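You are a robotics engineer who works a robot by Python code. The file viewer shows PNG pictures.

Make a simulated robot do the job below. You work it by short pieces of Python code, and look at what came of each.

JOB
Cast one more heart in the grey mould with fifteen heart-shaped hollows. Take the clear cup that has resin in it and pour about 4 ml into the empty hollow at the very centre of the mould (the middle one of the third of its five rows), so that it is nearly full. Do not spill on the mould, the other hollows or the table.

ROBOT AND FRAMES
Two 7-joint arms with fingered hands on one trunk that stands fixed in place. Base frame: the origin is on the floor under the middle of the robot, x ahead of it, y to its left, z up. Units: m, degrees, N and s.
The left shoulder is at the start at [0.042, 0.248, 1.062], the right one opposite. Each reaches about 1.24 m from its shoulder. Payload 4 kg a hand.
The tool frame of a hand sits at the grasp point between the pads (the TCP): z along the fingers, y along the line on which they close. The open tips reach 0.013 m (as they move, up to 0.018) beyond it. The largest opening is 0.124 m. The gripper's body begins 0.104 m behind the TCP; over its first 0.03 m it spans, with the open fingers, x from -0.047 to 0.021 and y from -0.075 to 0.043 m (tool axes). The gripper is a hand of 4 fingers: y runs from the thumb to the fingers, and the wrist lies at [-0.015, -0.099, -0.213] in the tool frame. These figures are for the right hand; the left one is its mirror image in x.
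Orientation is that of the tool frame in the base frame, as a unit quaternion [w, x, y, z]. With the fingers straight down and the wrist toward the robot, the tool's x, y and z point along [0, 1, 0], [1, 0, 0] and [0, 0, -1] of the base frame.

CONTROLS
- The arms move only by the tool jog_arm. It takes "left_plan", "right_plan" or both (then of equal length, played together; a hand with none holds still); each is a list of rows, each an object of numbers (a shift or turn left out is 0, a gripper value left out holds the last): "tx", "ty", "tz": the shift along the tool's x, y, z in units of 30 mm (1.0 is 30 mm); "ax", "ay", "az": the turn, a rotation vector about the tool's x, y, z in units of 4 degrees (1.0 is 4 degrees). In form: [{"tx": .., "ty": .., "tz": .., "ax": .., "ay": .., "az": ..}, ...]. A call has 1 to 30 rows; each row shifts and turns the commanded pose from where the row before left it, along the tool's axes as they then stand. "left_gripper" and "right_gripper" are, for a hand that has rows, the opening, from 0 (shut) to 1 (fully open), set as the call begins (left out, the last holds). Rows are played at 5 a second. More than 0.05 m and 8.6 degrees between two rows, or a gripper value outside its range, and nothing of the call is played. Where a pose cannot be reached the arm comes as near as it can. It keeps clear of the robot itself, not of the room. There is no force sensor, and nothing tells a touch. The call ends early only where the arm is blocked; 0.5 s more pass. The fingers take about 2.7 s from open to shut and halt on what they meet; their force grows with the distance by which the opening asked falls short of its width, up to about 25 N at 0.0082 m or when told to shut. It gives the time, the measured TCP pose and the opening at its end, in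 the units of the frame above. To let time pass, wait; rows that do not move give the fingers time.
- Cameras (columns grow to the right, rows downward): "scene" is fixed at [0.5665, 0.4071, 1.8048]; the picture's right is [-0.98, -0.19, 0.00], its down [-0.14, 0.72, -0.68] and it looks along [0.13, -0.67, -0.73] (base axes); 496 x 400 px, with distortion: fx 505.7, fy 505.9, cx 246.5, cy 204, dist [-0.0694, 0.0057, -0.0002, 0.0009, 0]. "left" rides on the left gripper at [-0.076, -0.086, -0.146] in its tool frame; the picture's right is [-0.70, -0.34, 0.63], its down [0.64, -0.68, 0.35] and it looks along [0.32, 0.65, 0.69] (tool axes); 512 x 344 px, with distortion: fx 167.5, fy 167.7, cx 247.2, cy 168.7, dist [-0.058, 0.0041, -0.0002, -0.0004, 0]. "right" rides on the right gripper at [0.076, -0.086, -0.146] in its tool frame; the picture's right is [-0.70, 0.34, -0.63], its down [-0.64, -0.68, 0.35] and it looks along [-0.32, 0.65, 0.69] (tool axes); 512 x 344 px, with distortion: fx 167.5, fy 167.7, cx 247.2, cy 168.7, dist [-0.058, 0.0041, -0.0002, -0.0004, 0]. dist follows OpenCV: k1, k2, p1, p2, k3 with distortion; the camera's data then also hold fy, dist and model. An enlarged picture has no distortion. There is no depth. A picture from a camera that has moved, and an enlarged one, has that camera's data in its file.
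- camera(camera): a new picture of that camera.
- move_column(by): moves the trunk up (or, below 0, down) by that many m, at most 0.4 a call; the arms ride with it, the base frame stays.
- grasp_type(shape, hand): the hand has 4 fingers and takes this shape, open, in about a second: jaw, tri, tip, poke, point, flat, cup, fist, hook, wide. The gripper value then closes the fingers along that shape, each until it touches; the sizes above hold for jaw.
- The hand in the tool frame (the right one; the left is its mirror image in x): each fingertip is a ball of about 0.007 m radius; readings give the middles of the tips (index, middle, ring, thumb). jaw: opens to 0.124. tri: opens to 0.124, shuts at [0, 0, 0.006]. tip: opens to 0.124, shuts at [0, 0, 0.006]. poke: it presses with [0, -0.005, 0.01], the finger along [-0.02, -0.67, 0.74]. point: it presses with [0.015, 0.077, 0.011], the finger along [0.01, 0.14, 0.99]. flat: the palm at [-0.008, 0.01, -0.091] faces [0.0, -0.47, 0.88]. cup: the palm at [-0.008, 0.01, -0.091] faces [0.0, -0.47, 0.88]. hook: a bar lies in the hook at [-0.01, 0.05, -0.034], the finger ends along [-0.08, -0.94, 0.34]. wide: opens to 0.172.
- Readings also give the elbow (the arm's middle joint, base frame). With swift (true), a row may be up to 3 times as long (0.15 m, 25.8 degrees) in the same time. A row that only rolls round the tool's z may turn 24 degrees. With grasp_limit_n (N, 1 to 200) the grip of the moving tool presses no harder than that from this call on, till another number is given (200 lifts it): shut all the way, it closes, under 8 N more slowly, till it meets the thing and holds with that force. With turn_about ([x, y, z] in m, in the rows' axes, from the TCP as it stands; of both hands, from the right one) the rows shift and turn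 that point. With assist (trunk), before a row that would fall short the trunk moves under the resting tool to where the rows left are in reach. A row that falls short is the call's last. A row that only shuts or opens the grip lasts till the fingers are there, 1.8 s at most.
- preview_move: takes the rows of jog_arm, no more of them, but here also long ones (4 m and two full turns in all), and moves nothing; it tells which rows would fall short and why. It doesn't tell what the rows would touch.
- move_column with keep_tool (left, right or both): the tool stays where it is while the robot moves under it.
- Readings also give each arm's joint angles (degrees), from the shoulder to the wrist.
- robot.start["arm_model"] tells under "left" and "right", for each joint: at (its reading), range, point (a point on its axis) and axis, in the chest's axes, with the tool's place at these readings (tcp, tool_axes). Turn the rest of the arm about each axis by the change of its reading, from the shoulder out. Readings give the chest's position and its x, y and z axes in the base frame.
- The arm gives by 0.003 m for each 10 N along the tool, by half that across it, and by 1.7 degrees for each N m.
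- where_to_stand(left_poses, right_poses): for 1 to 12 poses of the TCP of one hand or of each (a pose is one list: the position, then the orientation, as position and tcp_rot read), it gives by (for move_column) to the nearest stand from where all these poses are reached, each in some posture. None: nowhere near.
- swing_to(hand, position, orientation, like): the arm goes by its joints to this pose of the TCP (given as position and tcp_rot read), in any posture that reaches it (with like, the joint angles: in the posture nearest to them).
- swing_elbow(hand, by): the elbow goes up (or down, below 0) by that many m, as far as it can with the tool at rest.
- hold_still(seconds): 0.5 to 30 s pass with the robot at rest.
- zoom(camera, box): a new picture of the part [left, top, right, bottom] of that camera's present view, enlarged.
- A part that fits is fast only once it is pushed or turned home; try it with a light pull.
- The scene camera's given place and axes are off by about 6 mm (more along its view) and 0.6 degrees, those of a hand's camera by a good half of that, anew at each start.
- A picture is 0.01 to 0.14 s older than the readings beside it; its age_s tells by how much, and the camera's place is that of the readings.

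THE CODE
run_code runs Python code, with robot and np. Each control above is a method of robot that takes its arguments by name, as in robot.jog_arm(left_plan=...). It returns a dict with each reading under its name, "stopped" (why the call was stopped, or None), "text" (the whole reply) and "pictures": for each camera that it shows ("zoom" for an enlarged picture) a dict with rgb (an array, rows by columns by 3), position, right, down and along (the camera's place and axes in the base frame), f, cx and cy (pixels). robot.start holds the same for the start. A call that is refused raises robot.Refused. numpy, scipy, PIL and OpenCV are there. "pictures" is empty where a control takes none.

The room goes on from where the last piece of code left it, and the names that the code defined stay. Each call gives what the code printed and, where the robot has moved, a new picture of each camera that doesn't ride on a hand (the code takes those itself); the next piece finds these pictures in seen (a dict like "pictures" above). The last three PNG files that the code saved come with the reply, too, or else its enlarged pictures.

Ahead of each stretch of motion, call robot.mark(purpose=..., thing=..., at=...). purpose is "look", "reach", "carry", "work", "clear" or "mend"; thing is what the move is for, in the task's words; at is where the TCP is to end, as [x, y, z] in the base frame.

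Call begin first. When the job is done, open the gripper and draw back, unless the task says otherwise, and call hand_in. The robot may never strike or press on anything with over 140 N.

Request:
begin()

```text
The code runs in /workdir/runs/start0.
time_s: 0.0
left_position: [0.881, -0.0689, 0.9719]
left_tcp_rot: [0.0, 0.708, 0.706, 0.0]
left_gripper_width: 0.1234
left_shape: jaw
left_fingertips: [[-0.0072, 0.0693, 0.0049], [0.0092, 0.0689, 0.0054], [0.0252, 0.0703, 0.0], [-0.0008, -0.0691, 0.0006]]
left_joint angles: [100.3, 16.5, -77.5, 82.0, -123.8, 86.1, -117.2]
left_elbow: [0.5512, 0.3636, 1.0867]
right_position: [0.4778, -0.5151, 1.0415]
right_tcp_rot: [-0.001, 0.707, 0.707, -0.001]
right_gripper_width: 0.1239
right_shape: jaw
right_fingertips: [[0.008, 0.0693, 0.0053], [-0.0089, 0.069, 0.0051], [-0.026, 0.0695, -0.0002], [-0.0009, -0.069, 0.0016]]
right_joint angles: [15.3, 75.3, 32.6, 131.8, 81.0, -99.2, 33.2]
right_elbow: [0.0846, -0.7553, 0.9536]
trunk travel left (down, up): [-0.225, 0.253]
chest position: [0.0072, -0.0032, 1.066]
chest axes: [[0.9875, 0.0004, -0.1578], [0.0002, 1.0, 0.0036], [0.1578, -0.0036, 0.9875]]
at 0 s; pictures: scene
```

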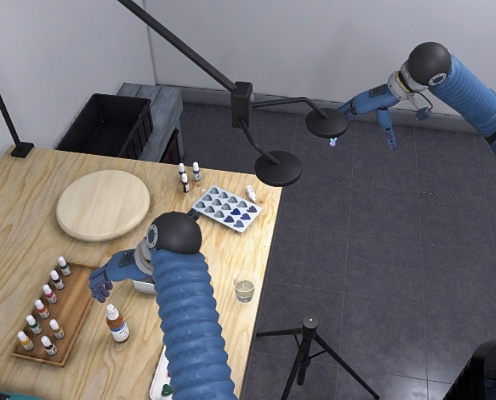

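```python
import json
from PIL import Image
print(robot.start.keys())
print(robot.start['arm_model'])
s=robot.start['pictures']['scene']
print({k:v for k,v in s.items() if k!='rgb'})
def save(p,name,scale=1):
    im=Image.fromarray(np.asarray(p['rgb']).astype(np.uint8))
    if scale!=1: im=im.resize((int(im.width*scale),int(im.height*scale)),Image.LANCZOS)
    im.save(name)
save(s,'scene0.png',2)
L0=robot.camera(camera='left')['pictures']['left']; R0=robot.camera(camera='right')['pictures']['right']
save(L0,'L0.png',2); save(R0,'R0.png',2)
print({k:v for k,v in L0.items() if k!='rgb'})
print({k:v for k,v in R0.items() if k!='rgb'})
```

```text
dict_keys(['stopped', 'text', 'time_s', 'left_position', 'left_tcp_rot', 'left_gripper_width', 'left_shape', 'left_fingertips', 'left_joint angles', 'left_elbow', 'right_position', 'right_tcp_rot', 'right_gripper_width', 'right_shape', 'right_fingertips', 'right_joint angles', 'right_elbow', 'trunk travel left (down, up)', 'chest position', 'chest axes', 'pictures', 'arm_model'])
{'left': {'at': [100.3, 16.46, -77.47, 81.96, -123.82, 86.15, -117.17], 'range': [[-66.0, 170.0], [-23.0, 147.0], [-147.0, 147.0], [2.0, 144.0], [-164.0, 164.0], [-115.0, 115.0], [-172.0, 172.0]], 'point': [[0.0347, 0.1666, 0.0008], [0.0347, 0.2519, 0.0005], [0.1818, 0.2961, 0.0278], [0.5335, 0.3651, 0.1013], [0.6219, 0.244, 0.1507], [0.7398, -0.0454, 0.2451], [0.7796, -0.0457, 0.2072]], 'axis': [[-0.0006, -1.0, 0.0036], [-0.1836, 0.0036, 0.983], [-0.9429, -0.2835, -0.1751], [0.2396, -0.2116, -0.9475], [-0.3612, 0.8865, -0.2893], [0.6154, 0.4597, 0.6403], [-0.7232, 0.0064, 0.6906]], 'slides': [False, False, False, False, False, False, False], 'tcp': [0.8721, -0.062, 0.0509], 'tool_axes': [[0.0022, 1.0, -0.0069], [0.9868, -0.0011, 0.162], [0.162, -0.0072,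 -0.9868]]}, 'right': {'at': [15.28, 75.29, 32.57, 131.76, 81.05, -99.18, 33.2], 'range': [[-66.0, 170.0], [-23.0, 147.0], [-147.0, 147.0], [2.0, 144.0], [-164.0, 164.0], [-115.0, 115.0], [-172.0, 172.0]], 'point': [[0.0345, -0.1589, 0.002], [0.0344, -0.2442, 0.0023], [0.045, -0.3952, -0.0354], [0.0942, -0.7526, -0.0966], [0.1825, -0.6986, 0.0227], [0.3314, -0.5209, 0.2524], [0.3712, -0.5212, 0.2144]], 'axis': [[-0.0006, -1.0, 0.0036], [-0.9634, -0.0004, -0.2682], [0.0676, -0.9681, -0.2413], [-0.7374, -0.2113, 0.6416], [0.4563, 0.5444, 0.7038], [0.3772, -0.8347, 0.4011], [0.7228, -0.0055, -0.6911]], 'slides': [False, False, False, False, False, False, False], 'tcp': [0.4636, -0.5073, 0.0579], 'tool_axes': [[0.0014, 1.0, -0.0064], [0.9869, -0.0004, 0.1613], [0.1613, -0.0066, -0.9869]]}}
{'position': array([0.5665, 0.4071, 1.8048]), 'right': array([-0.9816, -0.1911,  0.    ]), 'down': array([-0.1403,  0.7206, -0.6791]), 'along': array([ 0.1298, -0.6665, -0.7341]), 'f': 505.7, 'cx': 246.5, 'cy': 204.0, 'fy': 505.9, 'dist': array([-0.0694,  0.0057, -0.0002,  0.0009,  0.    ]), 'model': 'radial', 'age_s': 0.081}
{'position': array([ 0.7951, -0.1466,  1.1161]), 'right': array([-0.3381, -0.6951, -0.6344]), 'down': array([-0.6816,  0.6458, -0.3442]), 'along': array([ 0.6489,  0.316 , -0.6921]), 'f': 167.5, 'cx': 247.2, 'cy': 168.7, 'fy': 167.7, 'dist': array([-0.058 ,  0.0041, -0.0002, -0.0004,  0.    ]), 'model': 'radial', 'age_s': 0.027}
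{'position': array([ 0.3922, -0.439 ,  1.1889]), 'right': array([ 0.3375, -0.6971,  0.6326]), 'down': array([-0.6827, -0.6439, -0.3453]), 'along': array([ 0.6481, -0.3153, -0.6932]), 'f': 167.5, 'cx': 247.2, 'cy': 168.7, 'fy': 167.7, 'dist': array([-0.058 ,  0.0041, -0.0002, -0.0004,  0.    ]), 'model': 'radial', 'age_s': 0.019}
at 0 s; pictures: scene0.png, L0.png, R0.png
```

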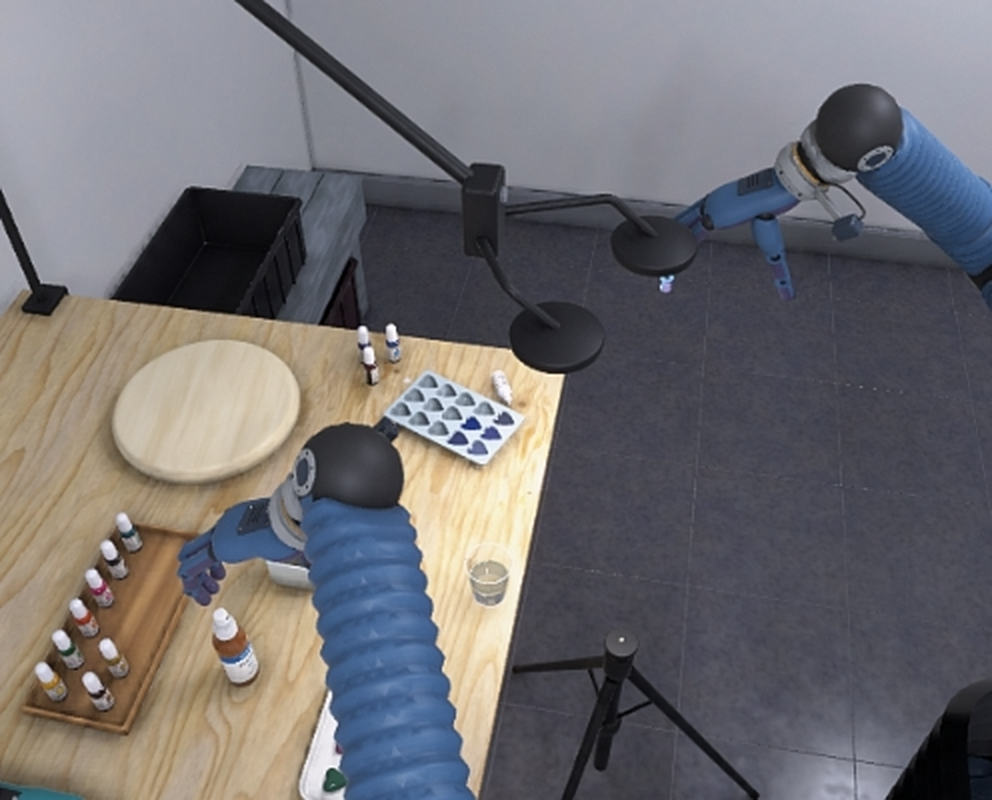

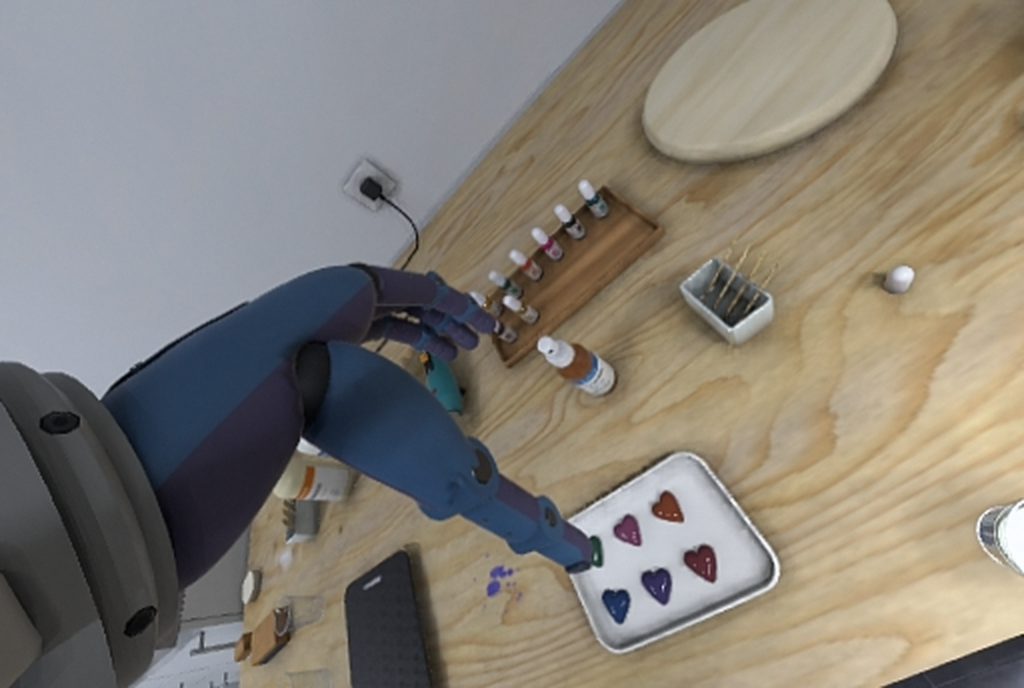

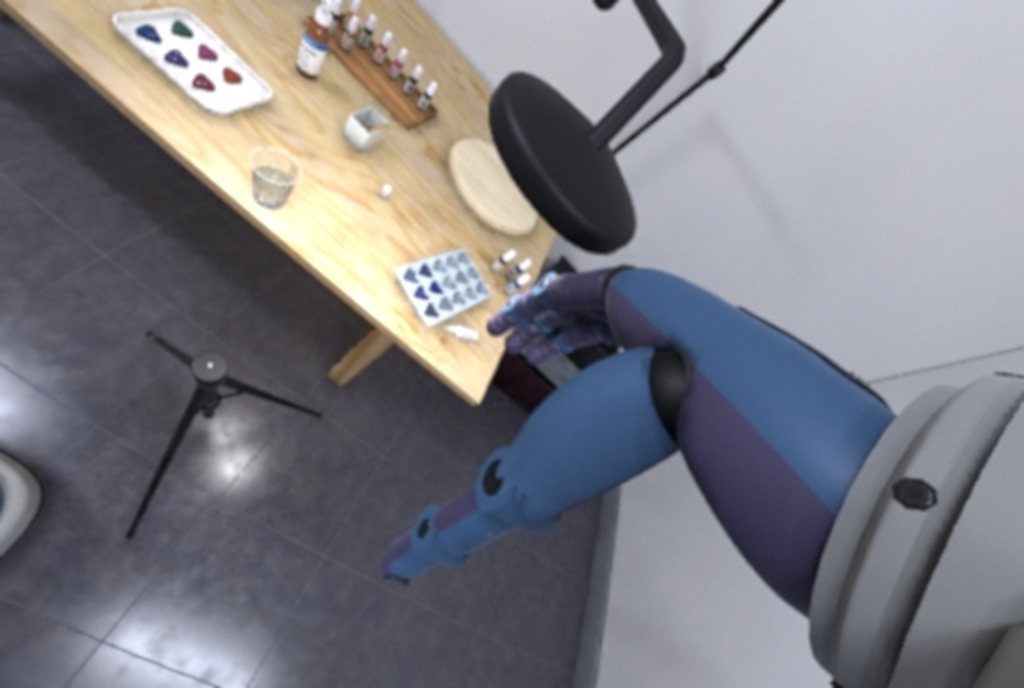

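```python
def zoom(cam,box,name):
    r=robot.zoom(camera=cam,box=box)
    p=r['pictures']['zoom']; save(p,name); print(name,p['rgb'].shape,{k:v for k,v in p.items() if k!='rgb'}); return p
Zs_m=zoom('scene',[185,170,275,245],'Zs_m.png')
Zs_c=zoom('scene',[215,255,275,315],'Zs_c.png')
Zr_c=zoom('right',[107,60,167,120],'Zr_c.png')
```

```text
Zs_m.png (394, 496, 3) {'position': array([0.5665, 0.4071, 1.8048]), 'right': array([-0.9816, -0.1911,  0.    ]), 'down': array([-0.1403,  0.7206, -0.6791]), 'along': array([ 0.1298, -0.6665, -0.7341]), 'f': 2654.5, 'cx': 334.8, 'cy': 178.7, 'age_s': 0.081}
Zs_c.png (394, 496, 3) {'position': array([0.5665, 0.4071, 1.8048]), 'right': array([-0.9816, -0.1911,  0.    ]), 'down': array([-0.1403,  0.7206, -0.6791]), 'along': array([ 0.1298, -0.6665, -0.7341]), 'f': 3304.0, 'cx': 257.9, 'cy': -333.6, 'age_s': 0.081}
Zr_c.png (346, 512, 3) {'position': array([ 0.3922, -0.439 ,  1.1889]), 'right': array([ 0.3375, -0.6971,  0.6326]), 'down': array([-0.6827, -0.6439, -0.3453]), 'along': array([ 0.6481, -0.3153, -0.6932]), 'f': 866.2, 'cx': 855.3, 'cy': 601.5, 'age_s': 0.019}
at 0 s; pictures: Zs_m.png, Zs_c.png, Zr_c.png
```

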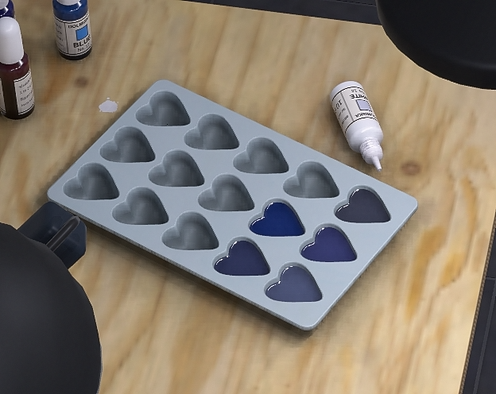

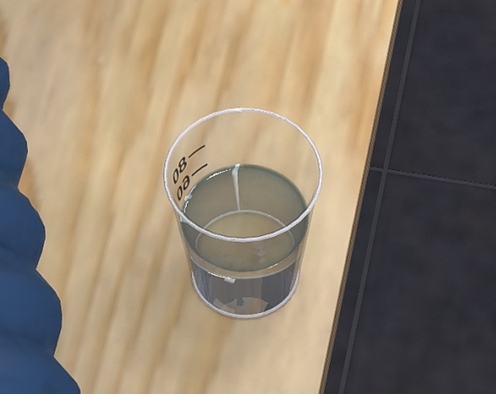

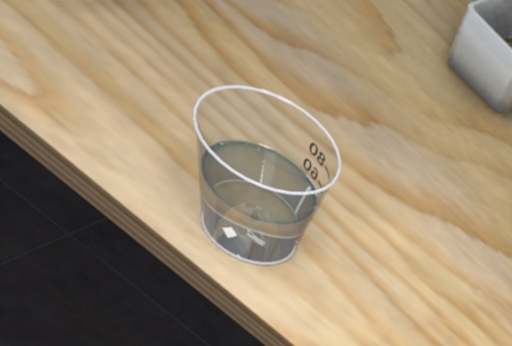

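```python
Zr_m=zoom('right',[185,112,265,178],'Zr_m.png')
Zl_c=zoom('left',[452,235,512,300],'Zl_c.png')
Zs_l=zoom('scene',[220,60,380,200],'Zs_l.png')
```

```text
Zr_m.png (346, 512, 3) {'position': array([ 0.3922, -0.439 ,  1.1889]), 'right': array([ 0.3375, -0.6971,  0.6326]), 'down': array([-0.6827, -0.6439, -0.3453]), 'along': array([ 0.6481, -0.3153, -0.6932]), 'f': 866.2, 'cx': 372.6, 'cy': 297.2, 'age_s': 0.019}
Zl_c.png (346, 512, 3) {'position': array([ 0.7951, -0.1466,  1.1161]), 'right': array([-0.3381, -0.6951, -0.6344]), 'down': array([-0.6816,  0.6458, -0.3442]), 'along': array([ 0.6489,  0.316 , -0.6921]), 'f': 665.6, 'cx': -807.8, 'cy': -293.7, 'age_s': 0.027}
Zs_l.png (394, 496, 3) {'position': array([0.5665, 0.4071, 1.8048]), 'right': array([-0.9816, -0.1911,  0.    ]), 'down': array([-0.1403,  0.7206, -0.6791]), 'along': array([ 0.1298, -0.6665, -0.7341]), 'f': 1410.6, 'cx': 97.2, 'cy': 405.4, 'age_s': 0.081}
at 0 s; pictures: Zr_m.png, Zl_c.png, Zs_l.png
```

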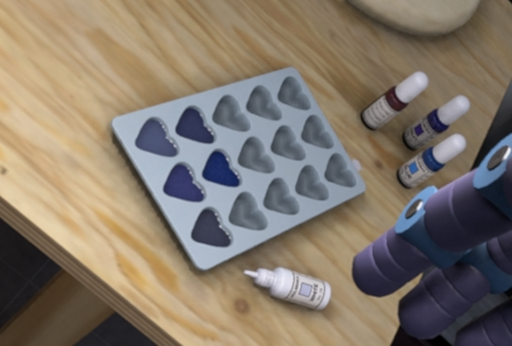

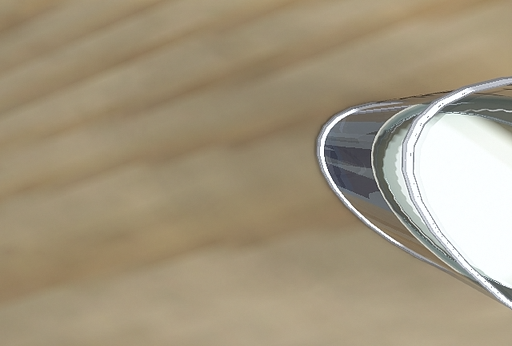

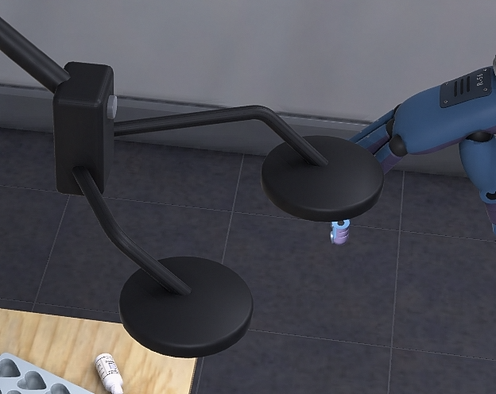

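```python
import cv2
from scipy.spatial.transform import Rotation as Rot
from scipy.optimize import least_squares
np.set_printoptions(precision=4,suppress=True)
def ray(p,u,v):
    fy=p.get('fy',p['f'])
    if 'dist' in p:
        K=np.array([[p['f'],0,p['cx']],[0,fy,p['cy']],[0,0,1]])
        x,y=cv2.undistortPointsIter(np.array([[[u,v]]],float),K,np.array(p['dist']),None,None,(3,100,1e-9))[0,0]
    else:
        x=(u-p['cx'])/p['f']; y=(v-p['cy'])/fy
    d=x*p['right']+y*p['down']+p['along']
    return np.array(p['position']),d/np.linalg.norm(d)
def proj(p,X):
    X=np.atleast_2d(X)-p['position']
    z=X@p['along']; x=X@p['right']/z; y=X@p['down']/z
    if 'dist' in p:
        k1,k2,p1,p2,k3=p['dist']; r2=x*x+y*y; c=1+k1*r2+k2*r2**2+k3*r2**3
        x,y=x*c+2*p1*x*y+p2*(r2+2*x*x), y*c+p1*(r2+2*y*y)+2*p2*x*y
    return np.stack([p['cx']+p['f']*x,p['cy']+p.get('fy',p['f'])*y],1)
def tri(*obs):
    A=np.zeros((3,3));b=np.zeros(3);rs=[ray(*o) for o in obs]
    for o,d in rs:
        M=np.eye(3)-np.outer(d,d);A+=M;b+=M@o
    X=np.linalg.solve(A,b)
    return X,[round(float(np.linalg.norm(np.cross(X-o,d))),4) for o,d in rs]
def onz(p,u,v,z):
    o,d=ray(p,u,v); return o+d*(z-o[2])/d[2]
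S0=s
print('mould corners')
print(tri((Zs_m,308,330),(Zr_m,112,121)))
print(tri((Zs_m,418,203),(Zr_m,199,270)))
print(tri((Zs_m,162,79),(Zr_m,367,190)))
print(tri((Zs_m,48,194),(Zr_m,297,67)))
print('centre',tri((Zs_m,226,193),(Zr_m,256,156)))
print('blue',tri((Zs_m,276,218),(Zr_m,221,168)))
print('cup rim',tri((Zs_c,243,174),(Zr_c,267,139)))
print('cup bot',tri((Zs_c,244,278),(Zr_c,251,229)))
print('lamp1',tri((Zs_l,186,305),(R0,281,80)))
print('lamp2',tri((Zs_l,322,178),(R0,281,80)))
print('tripod top',tri((S0,310.5,320),(R0,105,183)))
print('table corner',tri((S0,282,187),(R0,238,201)))
print('bottle',tri((S0,111,306),(R0,162,5),(L0,273,172)))
```

```text
mould corners
(array([ 0.7426, -0.4258,  0.7727]), [0.0003, 0.0003])
(array([ 0.702 , -0.5193,  0.7738]), [0.0009, 0.0009])
(array([ 0.8566, -0.5858,  0.7723]), [0.0004, 0.0004])
(array([ 0.8957, -0.4907,  0.7741]), [0.0014, 0.0014])
centre (array([ 0.8024, -0.5062,  0.7749]), [0.0007, 0.0007])
blue (array([ 0.7726, -0.493 ,  0.7758]), [0.0009, 0.0009])
cup rim (array([ 0.6984, -0.243 ,  0.8224]), [0.0002, 0.0002])
cup bot (array([ 0.6995, -0.2425,  0.7574]), [0.0017, 0.0017])
lamp1 (array([ 0.6617, -0.4405,  1.0632]), [0.0407, 0.0407])
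lamp2 (array([ 0.5613, -0.459 ,  1.134 ]), [0.0045, 0.0045])
tripod top (array([ 0.5297, -0.3207,  0.5705]), [0.0011, 0.0011])
table corner (array([ 0.6697, -0.6615,  0.7346]), [0.0077, 0.0077])
bottle (array([ 0.9587, -0.086 ,  0.8758]), [0.0057, 0.0097, 0.0109])
at 0 s; pictures: none, as the robot has not moved
```

```python
for z in [1.05,1.1,1.13,1.16,1.2]:
    X=onz(Zs_l,186,305,z); print('l1',X,proj(R0,X),proj(L0,X), 66/1410.6*((X-S0['position'])@S0['along']))
    X=onz(Zs_l,322,178,z); print('  l2',X,proj(R0,X), 61/1410.6*((X-S0['position'])@S0['along']))
Zr_l=zoom('right',[220,0,420,140],'Zr_l.png')
Zs_a=zoom('scene',[0,0,260,210],'Zs_a.png')
Zs_b=zoom('scene',[110,170,300,400],'Zs_b.png')
```

```text
l1 [ 0.6523 -0.3962  1.05  ] [[227.6898  66.1736]] [[-42.3271 213.7163]] 0.05149709861260816
  l2 [ 0.5616 -0.5755  1.05  ] [[290.34   182.2072]] 0.05225431687760183
l1 [ 0.6467 -0.343   1.1   ] [[217.1886   4.0429]] [[ 43.3278 189.4633]] 0.04808579107335218
  l2 [ 0.562  -0.5104  1.1   ] [[290.7584 135.0268]] 0.04879284914591119
l1 [ 0.6432 -0.311   1.13  ] [[208.6591 -46.4524]] [[ 91.4806 176.1024]] 0.0460390065497986
  l2 [ 0.5622 -0.4713  1.13  ] [[290.7785  92.0566]] 0.04671596850689682
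l1 [ 0.6398 -0.2791  1.16  ] [[ 197.5876 -111.8289]] [[136.961 163.831]] 0.043992222026245024
  l2 [ 0.5624 -0.4323  1.16  ] [[290.1767  30.5323]] 0.044639087867882433
l1 [ 0.6353 -0.2366  1.2   ] [[ 153.1516 -369.7044]] [[191.7965 149.4651]] 0.04126317599484024
  l2 [ 0.5626 -0.3802  1.2   ] [[286.5451 -97.2888]] 0.04186991368252992
Zr_l.png (346, 512, 3) {'position': array([ 0.3922, -0.439 ,  1.1889]), 'right': array([ 0.3375, -0.6971,  0.6326]), 'down': array([-0.6827, -0.6439, -0.3453]), 'along': array([ 0.6481, -0.3153, -0.6932]), 'f': 351.9, 'cx': 77.9, 'cy': 405.9, 'age_s': 0.019}
Zs_a.png (394, 496, 3) {'position': array([0.5665, 0.4071, 1.8048]), 'right': array([-0.9816, -0.1911,  0.    ]), 'down': array([-0.1403,  0.7206, -0.6791]), 'along': array([ 0.1298, -0.6665, -0.7341]), 'f': 922.2, 'cx': 467.2, 'cy': 382.9, 'age_s': 0.081}
Zs_b.png (394, 496, 3) {'position': array([0.5665, 0.4071, 1.8048]), 'right': array([-0.9816, -0.1911,  0.    ]), 'down': array([-0.1403,  0.7206, -0.6791]), 'along': array([ 0.1298, -0.6665, -0.7341]), 'f': 854.4, 'cx': 319.6, 'cy': 57.6, 'age_s': 0.081}
at 0 s; pictures: Zr_l.png, Zs_a.png, Zs_b.png
```

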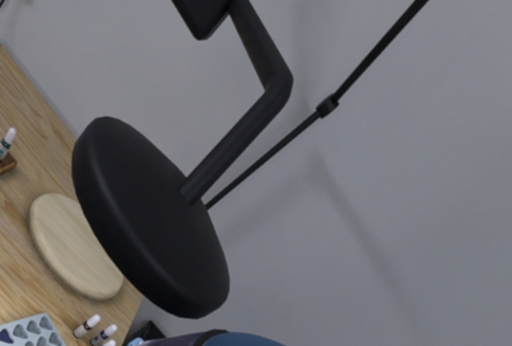

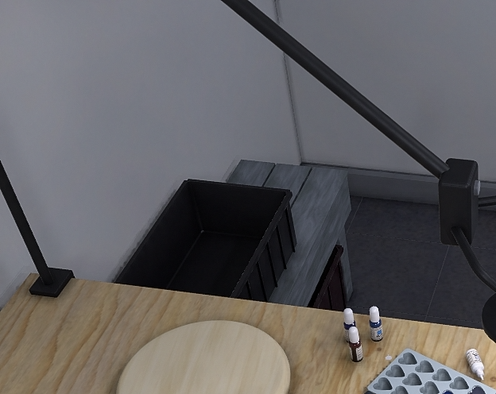

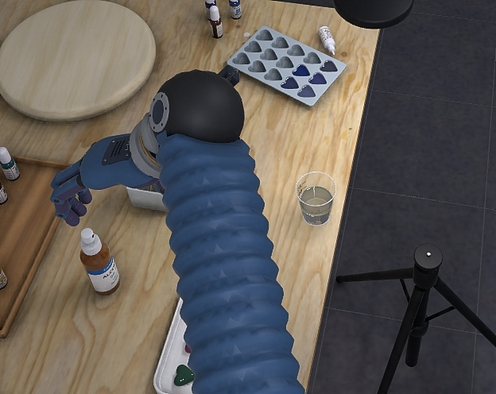

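```python
Zl_o=zoom('left',[110,270,200,344],'Zl_o.png')
def crop(p,box,name,sc=4,pts=None):
    im=Image.fromarray(np.asarray(p['rgb']).astype(np.uint8)).crop(box)
    im=im.resize((im.width*sc,im.height*sc),Image.BICUBIC)
    a=np.array(im)
    if pts is not None:
        for P,c in pts:
            for u,v in P:
                if np.isfinite(u) and np.isfinite(v): cv2.circle(a,(int(round((u-box[0]+.5)*sc-.5)),int(round((v-box[1]+.5)*sc-.5))),1,c,-1)
    Image.fromarray(a).save(name); return a
crop(Zs_c,(150,90,340,330),'c1.png',4); crop(Zr_c,(180,70,360,280),'c2.png',4)
```

```text
Zl_o.png (346, 512, 3) {'position': array([ 0.7951, -0.1466,  1.1161]), 'right': array([-0.3381, -0.6951, -0.6344]), 'down': array([-0.6816,  0.6458, -0.3442]), 'along': array([ 0.6489,  0.316 , -0.6921]), 'f': 625.4, 'cx': 633.3, 'cy': -387.9, 'age_s': 0.027}
at 0 s; pictures: Zl_o.png, c1.png, c2.png
```

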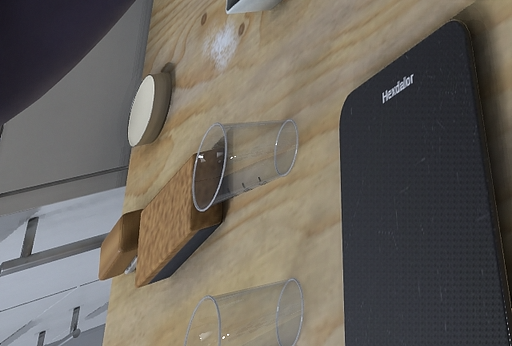

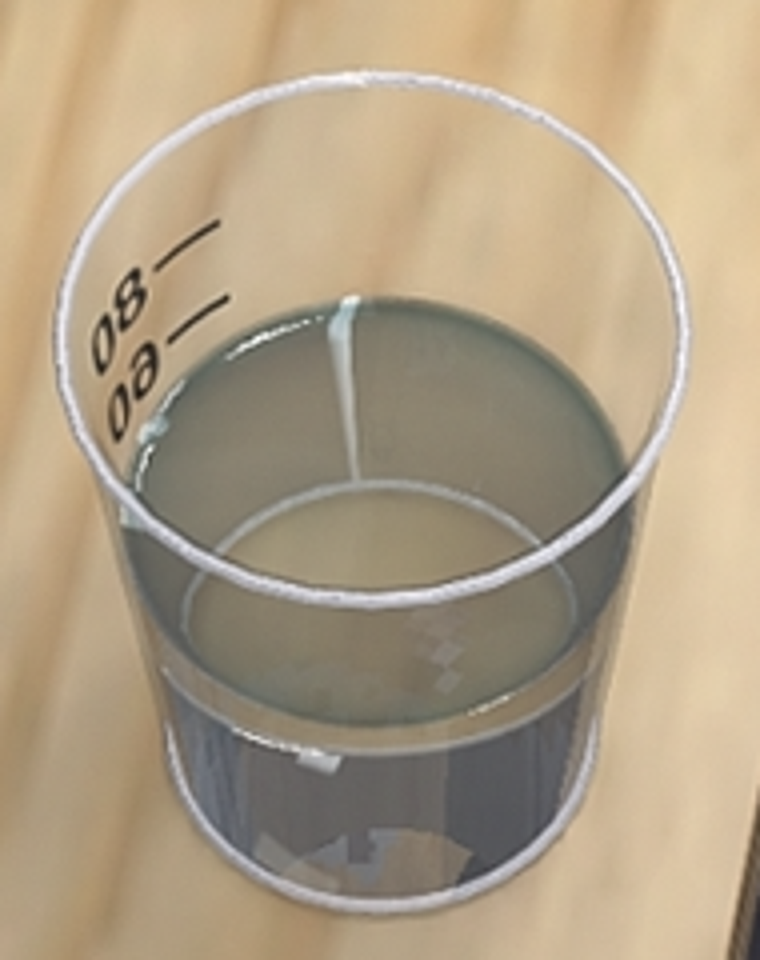

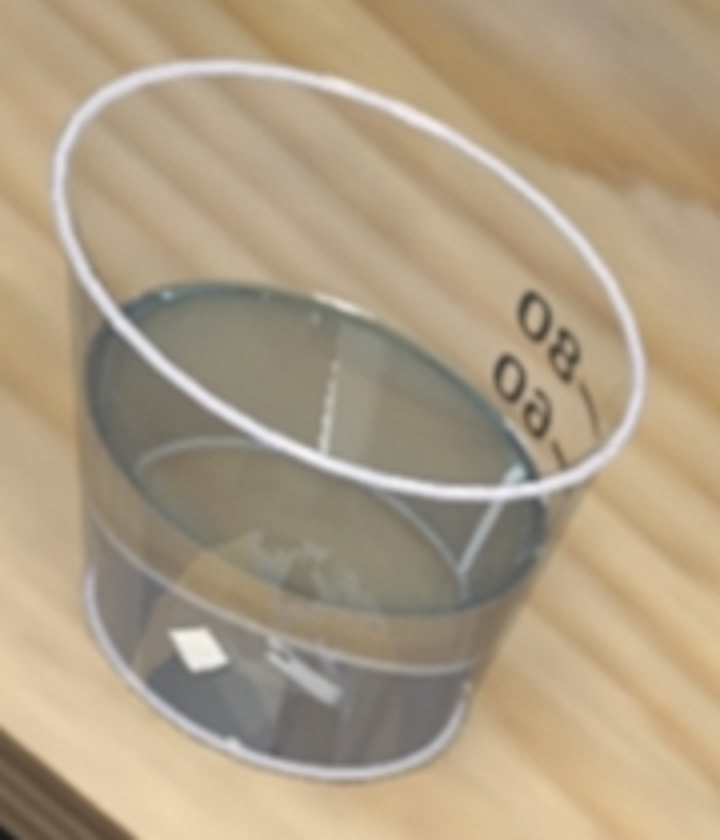

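```python
def uncrop(pts,box,sc): return [((u+.5)/sc-.5+box[0],(v+.5)/sc-.5+box[1]) for u,v in pts]
b1=(150,90,340,330); b2=(180,70,360,280)
rim1=uncrop([(370,77),(540,115),(640,205),(684,330),(640,470),(540,560),(370,600),(220,570),(110,480),(62,345),(110,200),(220,110)],b1,4)
rim2=uncrop([(58,190),(100,98),(220,67),(350,88),(480,155),(590,262),(638,380),(600,460),(500,493),(350,463),(200,390),(100,295)],b2,4)
lev1=uncrop([(380,297),(520,333),(600,410),(630,520),(560,665),(380,727),(220,672),(130,540),(165,400),(250,330)],b1,4)
lev2=uncrop([(87,370),(120,310),(210,282),(340,308),(460,390),(545,510),(510,588),(420,612),(290,585),(150,490)],b2,4)
bot1=uncrop([(168,740),(215,835),(290,888),(380,906),(480,885),(560,820),(594,740)],b1,4)
bot2=uncrop([(90,590),(125,668),(230,745),(340,774),(420,757),(464,705)],b2,4)
def fitc(obs,x0):
    def res(x):
        r=[]
        for p,pts in obs:
            for u,v in pts:
                X=onz(p,u,v,x[2]); r.append(np.hypot(*(X[:2]-x[:2]))-x[3])
        return r
    o=least_squares(res,x0); return o.x,np.std(o.fun)
print('rim',fitc([(Zs_c,rim1),(Zr_c,rim2)],[.7,-.243,.82,.028]))
print('lev',fitc([(Zs_c,lev1),(Zr_c,lev2)],[.7,-.243,.79,.025]))
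print('bot',fitc([(Zs_c,bot1),(Zr_c,bot2)],[.7,-.243,.755,.022]))
for pt in [(282,187),(270,250),(256,320),(241,398)]: print('edge',onz(S0,*pt,0.757))
print(onz(Zs_c,401,0,.757),onz(Zs_c,320,393,.757))
print('white bottle',onz(Zs_m,343,88,.765),onz(Zs_m,378,166,.765))
print('small cap',tri((R0,193,95),(L0,449,139)))
print('box',tri((R0,184,62),(L0,364,146)))
print('bottles',onz(S0,185,192,.757),onz(S0,197,181,.757))
```

```text
rim (array([ 0.6989, -0.2435,  0.8224,  0.0274]), np.float64(0.000378958120197255))
lev (array([ 0.6984, -0.2437,  0.7948,  0.0224]), np.float64(0.0006538345280324976))
bot (array([ 0.6986, -0.2436,  0.7603,  0.0198]), np.float64(0.0005691392252282589))
edge [ 0.6631 -0.6302  0.757 ]
edge [ 0.6605 -0.3957  0.757 ]
edge [ 0.6595 -0.1863  0.757 ]
edge [0.6572 0.0025 0.757 ]
[ 0.662  -0.3788  0.757 ] [ 0.662  -0.1997  0.757 ]
white bottle [ 0.7589 -0.6046  0.765 ] [ 0.7294 -0.5505  0.765 ]
small cap (array([ 0.8753, -0.3235,  0.7609]), [0.0005, 0.0005])
box (array([ 0.9426, -0.226 ,  0.7857]), [0.0036, 0.0036])
bottles [ 0.9352 -0.5566  0.757 ] [ 0.9127 -0.607   0.757 ]
at 0 s; pictures: none, as the robot has not moved
```

```python
def q2R(q): return Rot.from_quat([q[1],q[2],q[3],q[0]]).as_matrix()
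def R2q(R): x,y,z,w=Rot.from_matrix(R).as_quat(); return [w,x,y,z]
def hp(h,pt):
    h=np.radians(h);pt=np.radians(pt)
    f=np.array([np.cos(h),np.sin(h),0]);u=np.array([0,0,1.])
    z=f*np.cos(pt)-u*np.sin(pt); x=f*np.sin(pt)+u*np.cos(pt)
    return np.stack([x,np.cross(z,x),z],1)
def rows_from(poses,p,R):
    rows=[]
    for P,Q in poses:
        t=R.T@(P-p)/0.03; a=np.degrees(Rot.from_matrix(R.T@Q).as_rotvec())/4
        rows.append(dict(zip(['tx','ty','tz','ax','ay','az'],map(float,[*t,*a])))); p,R=P,Q
    return rows
def mj(s): return 10*s**3-15*s**4+6*s**5
def sm(s): s=np.clip(s,0,1); return s*s*(3-2*s)
def slerp(R0,R1,s): return R0@Rot.from_rotvec(Rot.from_matrix(R0.T@R1).as_rotvec()*s).as_matrix()
def bez(P,s):
    P=[np.array(x,float) for x in P]
    while len(P)>1: P=[a*(1-s)+b*s for a,b in zip(P[:-1],P[1:])]
    return P[0]
st=robot.start
p0=np.array(st['right_position']);Rr0=q2R(st['right_tcp_rot'])
CUP=np.array([0.6987,-0.2436,0.802])
Rg=hp(30,10)
pre=CUP-Rg[:,2]*0.075
N=22
path1=[(bez([p0,p0+[-0.02,0,-0.12],pre-Rg[:,2]*0.09,pre],sm((k+1)/N)),slerp(Rr0,Rg,sm((k+1)/N))) for k in range(N)]
rows1=rows_from(path1,p0,Rr0)
print(max(np.linalg.norm([r['tx'],r['ty'],r['tz']])*.03 for r in rows1),max(np.linalg.norm([r['ax'],r['ay'],r['az']])*4 for r in rows1))
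# crude hand model
hand=[(np.array(c),r) for c,r in [([-0.015,-0.099,-0.213],.062),([-0.013,-0.05,-0.15],.05),([-0.012,-0.01,-0.11],.04),([0.076,-0.086,-0.146],.025),([0.008,0.04,-0.085],.017),([-0.03,0.04,-0.085],.017),([0.012,0.075,-0.04],.013),([-0.033,0.075,-0.04],.013),([0.008,0.069,0.005],.008),([-0.025,0.07,0],.008),([0,-0.069,0],.008),([0,-0.06,-0.05],.015)]]
lamps=[np.array([0.562,-0.465,1.13]),np.array([0.643,-0.306,1.13])]
def clear(P,Q):
    dl=9;dt=9
    for c,r in hand:
        X=P+Q@c
        for l in lamps:
            d=np.hypot(max(0,np.hypot(*(X-l)[:2])-0.048),max(0,abs(X[2]-l[2])-0.012))-r; dl=min(dl,d)
        dt=min(dt,np.hypot(max(0,0.66-X[0]),max(0,X[2]-0.758))-r)
    return round(dl,3),round(dt,3)
print(clear(p0,Rr0),[clear(*x) for x in path1])
gr=CUP-Rg[:,2]*0.004
print(clear(gr,Rg))
Rp=hp(30,66); pp=np.array([0.771,-0.524,0.825])
print(clear(pp,Rp))
extra=rows_from([(gr,Rg),(gr+[0,0,0.05],Rg),(np.array([0.775,-0.52,0.85]),Rg),(pp,Rp)],pre,Rg)
r=robot.preview_move(right_plan=rows1+extra); print(r['text'])
```

```text
0.030088819311747016 6.591893244306897
(np.float64(-0.004), np.float64(0.292)) [(np.float64(-0.003), np.float64(0.291)), (np.float64(-0.0), np.float64(0.286)), (np.float64(0.005), np.float64(0.279)), (np.float64(0.014), np.float64(0.27)), (np.float64(0.026), np.float64(0.258)), (np.float64(0.041), np.float64(0.244)), (np.float64(0.057), np.float64(0.227)), (np.float64(0.073), np.float64(0.208)), (np.float64(0.088), np.float64(0.189)), (np.float64(0.106), np.float64(0.168)), (np.float64(0.122), np.float64(0.148)), (np.float64(0.14), np.float64(0.127)), (np.float64(0.158), np.float64(0.107)), (np.float64(0.172), np.float64(0.089)), (np.float64(0.186), np.float64(0.072)), (np.float64(0.199), np.float64(0.057)), (np.float64(0.202), np.float64(0.045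)), (np.float64(0.205), np.float64(0.036)), (np.float64(0.207), np.float64(0.03)), (np.float64(0.209), np.float64(0.027)), (np.float64(0.21), np.float64(0.025)), (np.float64(0.211), np.float64(0.024))]
(np.float64(0.203), np.float64(0.006))
(np.float64(0.046), np.float64(0.049))
right hand would fall short: row 11, 12, 13, 14, 15, 16 (row 11: joint 4 at its end (1 is at the shoulder); short by 0.01 m and 2.0 degrees; another posture of the arm reaches the last pose; with assist the robot looks for a place from which the rows are in reach)
right fingertips at the last pose, as now bent (base frame): [[0.814, -0.578, 0.826], [0.801, -0.586, 0.82], [0.786, -0.596, 0.817], [0.738, -0.463, 0.827]]
at 0 s; pictures: scene
```

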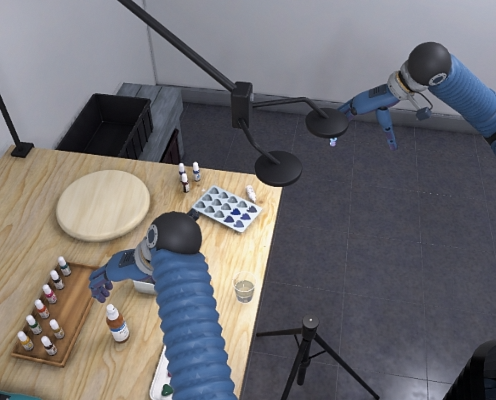

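```python
AM=st['arm_model']
def fk(q,side='right',cp=None,ca=None):
    m=AM[side]; cp=np.array(st['chest position'] if cp is None else cp); C=np.array(st['chest axes'] if ca is None else ca).T
    R=np.eye(3);t=np.zeros(3);pts=[]
    for i in range(7):
        a=np.array(m['axis'][i]);a=a/np.linalg.norm(a);c=np.array(m['point'][i])
        pts.append(cp+C@(R@c+t))
        Ri=Rot.from_rotvec(a*np.radians(q[i]-m['at'][i])).as_matrix()
        t=R@(c-Ri@c)+t; R=R@Ri
    return cp+C@(R@np.array(m['tcp'])+t), C@R@np.array(m['tool_axes']).T, np.array(pts)
q0=np.array(st['right_joint angles'])
P,Q,pts=fk(q0); print(P,pts)
print(np.linalg.norm(pts[5]-pts[1]),np.linalg.norm(pts[3]-pts[1]),np.linalg.norm(pts[5]-pts[3]))
qq=q0.copy();qq[3]=144; _,_,p2=fk(qq); print('min',np.linalg.norm(p2[5]-p2[1]))
def ikpath(poses,q,side='right'):
    out=[];rg=np.array(AM[side]['range'])
    for P,Q in poses:
        qp=q.copy()
        def res(x):
            p,R,_=fk(x,side)
            return np.r_[(p-P)*1000,np.degrees(Rot.from_matrix(R.T@Q).as_rotvec())*5,(x-qp)*0.02]
        o=least_squares(res,np.clip(q,rg[:,0]+.01,rg[:,1]-.01),bounds=(rg[:,0],rg[:,1])); q=o.x; out.append((q,np.linalg.norm(o.fun[:6])))
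    return out
W=np.array([-0.015,-0.099,-0.213])
def wpath(pa,Ra,pb,Rb,ctrl,N,rs=lambda s:s):
    wa=pa+Ra@W; wb=pb+Rb@W; out=[]
    for k in range(N):
        s_=sm((k+1)/N); R=slerp(Ra,Rb,rs(s_)); w=bez([wa]+ctrl(wa,wb)+[wb],s_); out.append((w-R@W,R))
    return out
for h in [30,20,10]:
    Rg=hp(h,12); pre=CUP-Rg[:,2]*0.075
    path1=wpath(p0,Rr0,pre,Rg,lambda a,b:[a+[-0.035,-0.02,-0.17],b+[-0.01,-0.12,0.08]],22,lambda s:s**1.3)
    print(h,pre+Rg@W,[float(clear(*x)[0]) for x in path1],[float(clear(*x)[1]) for x in path1])
    gr=CUP-Rg[:,2]*0.004; Rp=hp(30,66)
    full=path1+[(gr,Rg),(gr+[0,0,0.05],Rg),(np.array([0.775,-0.52,0.85]),hp(30,12)),(pp,hp(30,40)),(pp,Rp)]
    ik=ikpath(full,q0)
    for i in [5,10,13,16,21,22,23,24,25,26]: print(i,ik[i][0].round(0),round(ik[i][1],1),fk(ik[i][0])[2][3],full[i][0])
```

```text
[ 0.4739 -0.5105  1.0486] [[ 0.0416 -0.1621  1.062 ]
 [ 0.0415 -0.2474  1.062 ]
 [ 0.046  -0.3983  1.0225]
 [ 0.0848 -0.7554  0.9532]
 [ 0.1908 -0.7017  1.0573]
 [ 0.3738 -0.5246  1.2613]
 [ 0.4072 -0.5248  1.2176]]
0.4764835325372685 0.5213721642791277 0.48141769023461894
min 0.380459312071218
30 [ 0.4025 -0.3003  0.8472] [-0.004, -0.002, 0.004, 0.017, 0.032, 0.041, 0.054, 0.064, 0.077, 0.093, 0.11, 0.126, 0.144, 0.164, 0.181, 0.185, 0.189, 0.193, 0.197, 0.2, 0.202, 0.203] [0.29, 0.283, 0.272, 0.258, 0.241, 0.222, 0.202, 0.18, 0.157, 0.135, 0.114, 0.095, 0.078, 0.064, 0.052, 0.044, 0.038, 0.034, 0.031, 0.029, 0.028, 0.027]
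5 [  9.  62.  34. 136.  70. -97.  37.] 0.0 [ 0.0716 -0.7152  0.8337] [ 0.4847 -0.4945  0.9616]
10 [  6.  42.  24. 141.  46. -83.  54.] 0.0 [ 0.057  -0.6034  0.6814] [ 0.5416 -0.4069  0.8635]
13 [  6.  25.  16. 142.  28. -74.  64.] 0.0 [ 0.0572 -0.4776  0.5944] [ 0.5868 -0.3462  0.8309]
16 [  6.   9.  11. 140.  13. -64.  71.] 0.0 [ 0.0504 -0.3366  0.5484] [ 0.6192 -0.3038  0.8192]
21 [  5.  -4.  10. 139.   3. -54.  77.] 0.0 [ 0.0403 -0.2145  0.5416] [ 0.6352 -0.2803  0.8176]
22 [ 10.  -8.   7. 131.  -3. -51.  77.] 0.0 [ 0.0844 -0.1811  0.5466] [ 0.6953 -0.2456  0.8028]
23 [ 14.  -8.   7. 134.  -3. -58.  77.] 0.0 [ 0.1233 -0.1813  0.5513] [ 0.6953 -0.2456  0.8528]
24 [ 22.  16.  24. 114.  27. -53.  71.] 0.0 [ 0.1854 -0.4046  0.5861] [ 0.775 -0.52   0.85 ]
25 [ 26.  25.  16. 114.  18. -77.  70.] 0.0 [ 0.2159 -0.4801  0.6292] [ 0.771 -0.524  0.825]
26 [ 37.  33.   4. 109.  12. -99.  65.] 0.0 [ 0.2782 -0.5288  0.6924] [ 0.771 -0.524  0.825]
20 [ 0.3972 -0.248   0.8472] [-0.004, -0.002, 0.004, 0.016, 0.031, 0.039, 0.051, 0.062, 0.075, 0.092, 0.112, 0.132, 0.154, 0.175, 0.18, 0.186, 0.192, 0.198, 0.203, 0.207, 0.209, 0.21] [0.29, 0.283, 0.272, 0.258, 0.242, 0.223, 0.203, 0.182, 0.16, 0.139, 0.119, 0.1, 0.084, 0.071, 0.059, 0.05, 0.043, 0.038, 0.034, 0.031, 0.029, 0.029]
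5 [  9.  62.  34. 137.  69. -96.  38.] 0.0 [ 0.0724 -0.7162  0.8358] [ 0.487  -0.4929  0.9628]
10 [  7.  42.  20. 143.  40. -84.  59.] 0.0 [ 0.066  -0.6038  0.6822] [ 0.5468 -0.3951  0.8673]
13 [  7.  24.  10. 144.  15. -76.  70.] 0.0 [ 0.0663 -0.4662  0.5894] [ 0.5907 -0.33    0.8353]
16 [  6.   7.   5. 142.  -4. -65.  80.] 0.0 [ 0.0489 -0.314   0.5449] [ 0.619 -0.288  0.822]
21 [  3.  -7.   4. 140. -18. -53.  89.] 0.0 [ 0.028  -0.184   0.5446] [ 0.6298 -0.2687  0.8176]
22 [  9. -10.   2. 131. -22. -50.  90.] 0.0 [ 0.0781 -0.1618  0.549 ] [ 0.695  -0.2449  0.8028]
23 [ 13.  -9.   2. 134. -21. -57.  88.] 0.0 [ 0.1166 -0.1625  0.553 ] [ 0.695  -0.2449  0.8528]
24 [ 19.  22.  20. 114.  26. -49.  80.] 0.0 [ 0.1606 -0.4547  0.5986] [ 0.775 -0.52   0.85 ]
25 [ 25.  32.  12. 114.  20. -75.  78.] 0.0 [ 0.1943 -0.5304  0.6516] [ 0.771 -0.524  0.825]
26 [ 37.  38.  -1. 109.  17. -98.  71.] 0.0 [ 0.2638 -0.5692  0.7172] [ 0.771 -0.524  0.825]
10 [ 0.401  -0.1956  0.8472] [-0.004, -0.002, 0.004, 0.015, 0.03, 0.036, 0.048, 0.058, 0.071, 0.09, 0.112, 0.136, 0.161, 0.171, 0.179, 0.188, 0.196, 0.203, 0.209, 0.214, 0.217, 0.218] [0.29, 0.283, 0.272, 0.258, 0.242, 0.223, 0.204, 0.183, 0.162, 0.142, 0.122, 0.105, 0.09, 0.077, 0.066, 0.057, 0.05, 0.044, 0.04, 0.038, 0.036, 0.036]
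5 [  9.  62.  33. 137.  68. -96.  39.] 0.0 [ 0.0734 -0.7175  0.8388] [ 0.4901 -0.4916  0.964 ]
10 [ 10.  43.  15. 144.  33. -85.  64.] 5.2 [ 0.0826 -0.609   0.6887] [ 0.5554 -0.3842  0.8713]
13 [ 10.  17.   6. 144.   3. -79.  70.] 7.2 [ 0.0923 -0.4072  0.5683] [ 0.5987 -0.3146  0.8399]
16 [  6.  -0.   0. 142. -20. -65.  82.] 0.0 [ 0.0562 -0.2462  0.5408] [ 0.6223 -0.2726  0.8251]
21 [  3. -14.  -1. 139. -37. -53.  96.] 0.0 [ 0.0244 -0.1203  0.5566] [ 0.6265 -0.2563  0.8176]
22 [  9. -15.  -0. 130. -39. -50.  99.] 0.0 [ 0.0788 -0.1127  0.5597] [ 0.6948 -0.2443  0.8028]
23 [ 13. -15.  -1. 133. -38. -56.  94.] 0.0 [ 0.1153 -0.1115  0.564 ] [ 0.6948 -0.2443  0.8528]
24 [ 18.  26.  18. 114.  25. -48.  85.] 0.0 [ 0.1479 -0.4831  0.6092] [ 0.775 -0.52   0.85 ]
25 [ 24.  36.   9. 114.  21. -73.  82.] 0.0 [ 0.1832 -0.5582  0.668 ] [ 0.771 -0.524  0.825]
26 [ 37.  41.  -4. 109.  19. -97.  74.] 0.0 [ 0.2566 -0.5902  0.7332] [ 0.771 -0.524  0.825]
at 0 s; pictures: none, as the robot has not moved
```

```python
H=48;PT=15
Rg=hp(H,PT); pre=CUP-Rg[:,2]*0.08
path1=wpath(p0,Rr0,pre,Rg,lambda a,b:[a+[-0.04,-0.05,-0.15],b+[-0.01,-0.10,0.09]],20,lambda s:s**1.2)
rows1=rows_from(path1,p0,Rr0)
print(max(np.linalg.norm([r['tx'],r['ty'],r['tz']])*.03 for r in rows1),max(np.linalg.norm([r['ax'],r['ay'],r['az']])*4 for r in rows1))
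print(pre+Rg@W,[float(clear(*x)[0]) for x in path1],[float(clear(*x)[1]) for x in path1])
gr=CUP-Rg[:,2]*0.004; Rp=hp(H,PT+58); pp=np.array([0.779,-0.533,0.825])
print(clear(gr,Rg),clear(pp,Rp))
tail=[(gr,Rg),(gr+[0,0,0.05],Rg),(np.array([0.779,-0.53,0.85]),Rg),(pp,hp(H,45)),(pp,Rp)]
ik=ikpath(path1+tail,q0)
for i in [3,6,9,12,15,19,20,21,22,23,24]: print(i,ik[i][0].round(0),round(ik[i][1],1),fk(ik[i][0])[2][3],(path1+tail)[i][0])
r=robot.preview_move(right_plan=rows1+rows_from(tail,pre,Rg)); print(r['text'])
```

```text
0.031941104483835095 6.728993683289304
[ 0.4332 -0.3906  0.8633] [-0.003, -0.0, 0.007, 0.021, 0.037, 0.048, 0.06, 0.068, 0.079, 0.094, 0.104, 0.117, 0.131, 0.143, 0.154, 0.164, 0.172, 0.178, 0.182, 0.183] [0.29, 0.283, 0.272, 0.257, 0.239, 0.219, 0.196, 0.171, 0.146, 0.122, 0.099, 0.08, 0.064, 0.054, 0.046, 0.041, 0.037, 0.034, 0.031, 0.03]
(np.float64(0.184), np.float64(0.011)) (np.float64(0.05), np.float64(0.052))
3 [ 11.  67.  35. 133.  76. -99.  33.] 0.0 [ 0.0795 -0.733   0.876 ] [ 0.4767 -0.5132  0.9998]
6 [  8.  56.  35. 136.  69. -94.  38.] 0.0 [ 0.0666 -0.6891  0.7861] [ 0.4954 -0.4868  0.9373]
9 [  7.  43.  28. 137.  59. -84.  47.] 0.0 [ 0.0637 -0.6167  0.6946] [ 0.5401 -0.4326  0.8783]
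12 [  8.  29.  21. 136.  46. -74.  56.] 0.0 [ 0.0728 -0.5104  0.6129] [ 0.5934 -0.3705  0.8409]
15 [  9.  16.  17. 134.  37. -65.  62.] 0.0 [ 0.0769 -0.3991  0.5644] [ 0.6313 -0.3239  0.8259]
19 [  9.   8.  16. 134.  32. -60.  65.] 0.0 [ 0.0748 -0.3276  0.5479] [ 0.647  -0.301   0.8227]
20 [ 12.   3.  10. 129.  25. -57.  65.] 0.0 [ 0.1081 -0.2793  0.5458] [ 0.6961 -0.2465  0.803 ]
21 [ 16.   3.  10. 131.  23. -64.  67.] 0.0 [ 0.1464 -0.2839  0.5525] [ 0.6961 -0.2465  0.853 ]
22 [ 26.  21.  28. 105.  52. -61.  51.] 0.0 [ 0.2119 -0.4482  0.6119] [ 0.779 -0.53   0.85 ]
23 [ 29.  31.  16. 106.  37. -77.  53.] 0.0 [ 0.2272 -0.5271  0.6631] [ 0.779 -0.533  0.825]
24 [ 39.  39.   0. 104.  25. -95.  51.] 0.0 [ 0.277  -0.5722  0.729 ] [ 0.779 -0.533  0.825]
every row is in reach
right fingertips at the last pose, as now bent (base frame): [[0.837, -0.571, 0.826], [0.826, -0.583, 0.821], [0.815, -0.597, 0.82], [0.729, -0.485, 0.827]]
at 0 s; pictures: scene
```

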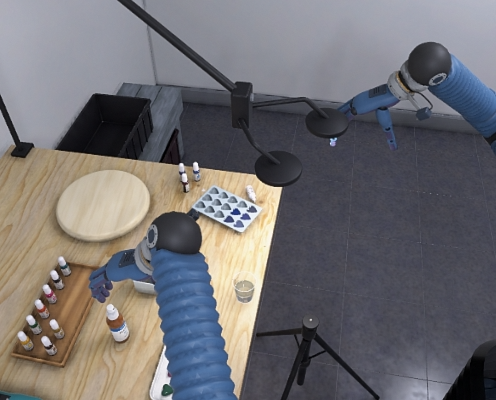

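```python
MB=[195,180,257,230]
Zs_ref=zoom('scene',MB,'ref.png')
Zs_f0=robot.zoom(camera='scene',box=[320,95,410,160])['pictures']['zoom']
Zs_lf0=robot.zoom(camera='scene',box=[75,250,145,310])['pictures']['zoom']
Zr_t0=robot.zoom(camera='right',box=[180,130,300,300])['pictures']['zoom']
robot.mark(purpose='reach',thing='clear cup with resin',at=[float(x) for x in gr])
r=robot.jog_arm(right_plan=rows1,right_gripper=0.8)
print(r['text'])
cmd=[path1[-1][0].copy(),path1[-1][1].copy()]
st1=r
R1=robot.camera(camera='right')['pictures']['right']; save(R1,'R1.png',2)
Zs_1=zoom('scene',[205,235,325,330],'Zs_1.png')
```

```text
ref.png (394, 496, 3) {'position': array([0.5665, 0.4071, 1.8048]), 'right': array([-0.9816, -0.1911,  0.    ]), 'down': array([-0.1403,  0.7206, -0.6791]), 'along': array([ 0.1298, -0.6665, -0.7341]), 'f': 3986.3, 'cx': 409.7, 'cy': 188.9, 'age_s': 0.081}
time_s: 5.2
left_position: [0.8809, -0.0691, 0.9719]
left_tcp_rot: [-0.001, 0.708, 0.706, 0.0]
left_gripper_width: 0.1234
left_shape: jaw
left_fingertips: [[-0.0072, 0.0693, 0.0049], [0.0092, 0.0689, 0.0054], [0.0252, 0.0703, 0.0], [-0.0008, -0.0691, 0.0006]]
left_joint angles: [100.3, 16.1, -77.6, 81.7, -123.8, 86.2, -117.2]
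left_elbow: [0.5526, 0.3592, 1.0835]
right_position: [0.6483, -0.299, 0.8249]
right_tcp_rot: [-0.248, 0.724, 0.323, 0.557]
right_gripper_width: 0.0993
right_shape: jaw
right_fingertips: [[0.0086, 0.0559, 0.0052], [-0.0091, 0.0568, 0.0049], [-0.0263, 0.0585, 0.0], [0.0, -0.0567, 0.004]]
right_joint angles: [7.6, 11.7, 14.3, 134.5, 31.2, -57.6, 70.2]
right_elbow: [0.0689, -0.3635, 0.5544]
right joints allow a turn about the tool's z of: [110.0, -330.0]
trunk travel left (down, up): [-0.225, 0.253]
chest position: [0.0072, -0.0016, 1.0652]
chest axes: [[0.9876, 0.0002, -0.157], [0.0, 1.0, 0.0012], [0.157, -0.0012, 0.9876]]
Zs_1.png (394, 496, 3) {'position': array([0.5665, 0.4071, 1.8048]), 'right': array([-0.9816, -0.1911,  0.    ]), 'down': array([-0.1403,  0.7206, -0.6791]), 'along': array([ 0.1298, -0.6665, -0.7341]), 'f': 2078.4, 'cx': 171.4, 'cy': -126.9, 'age_s': 0.101}
at 5 s; pictures: scene, ref.png, R1.png, Zs_1.png
```

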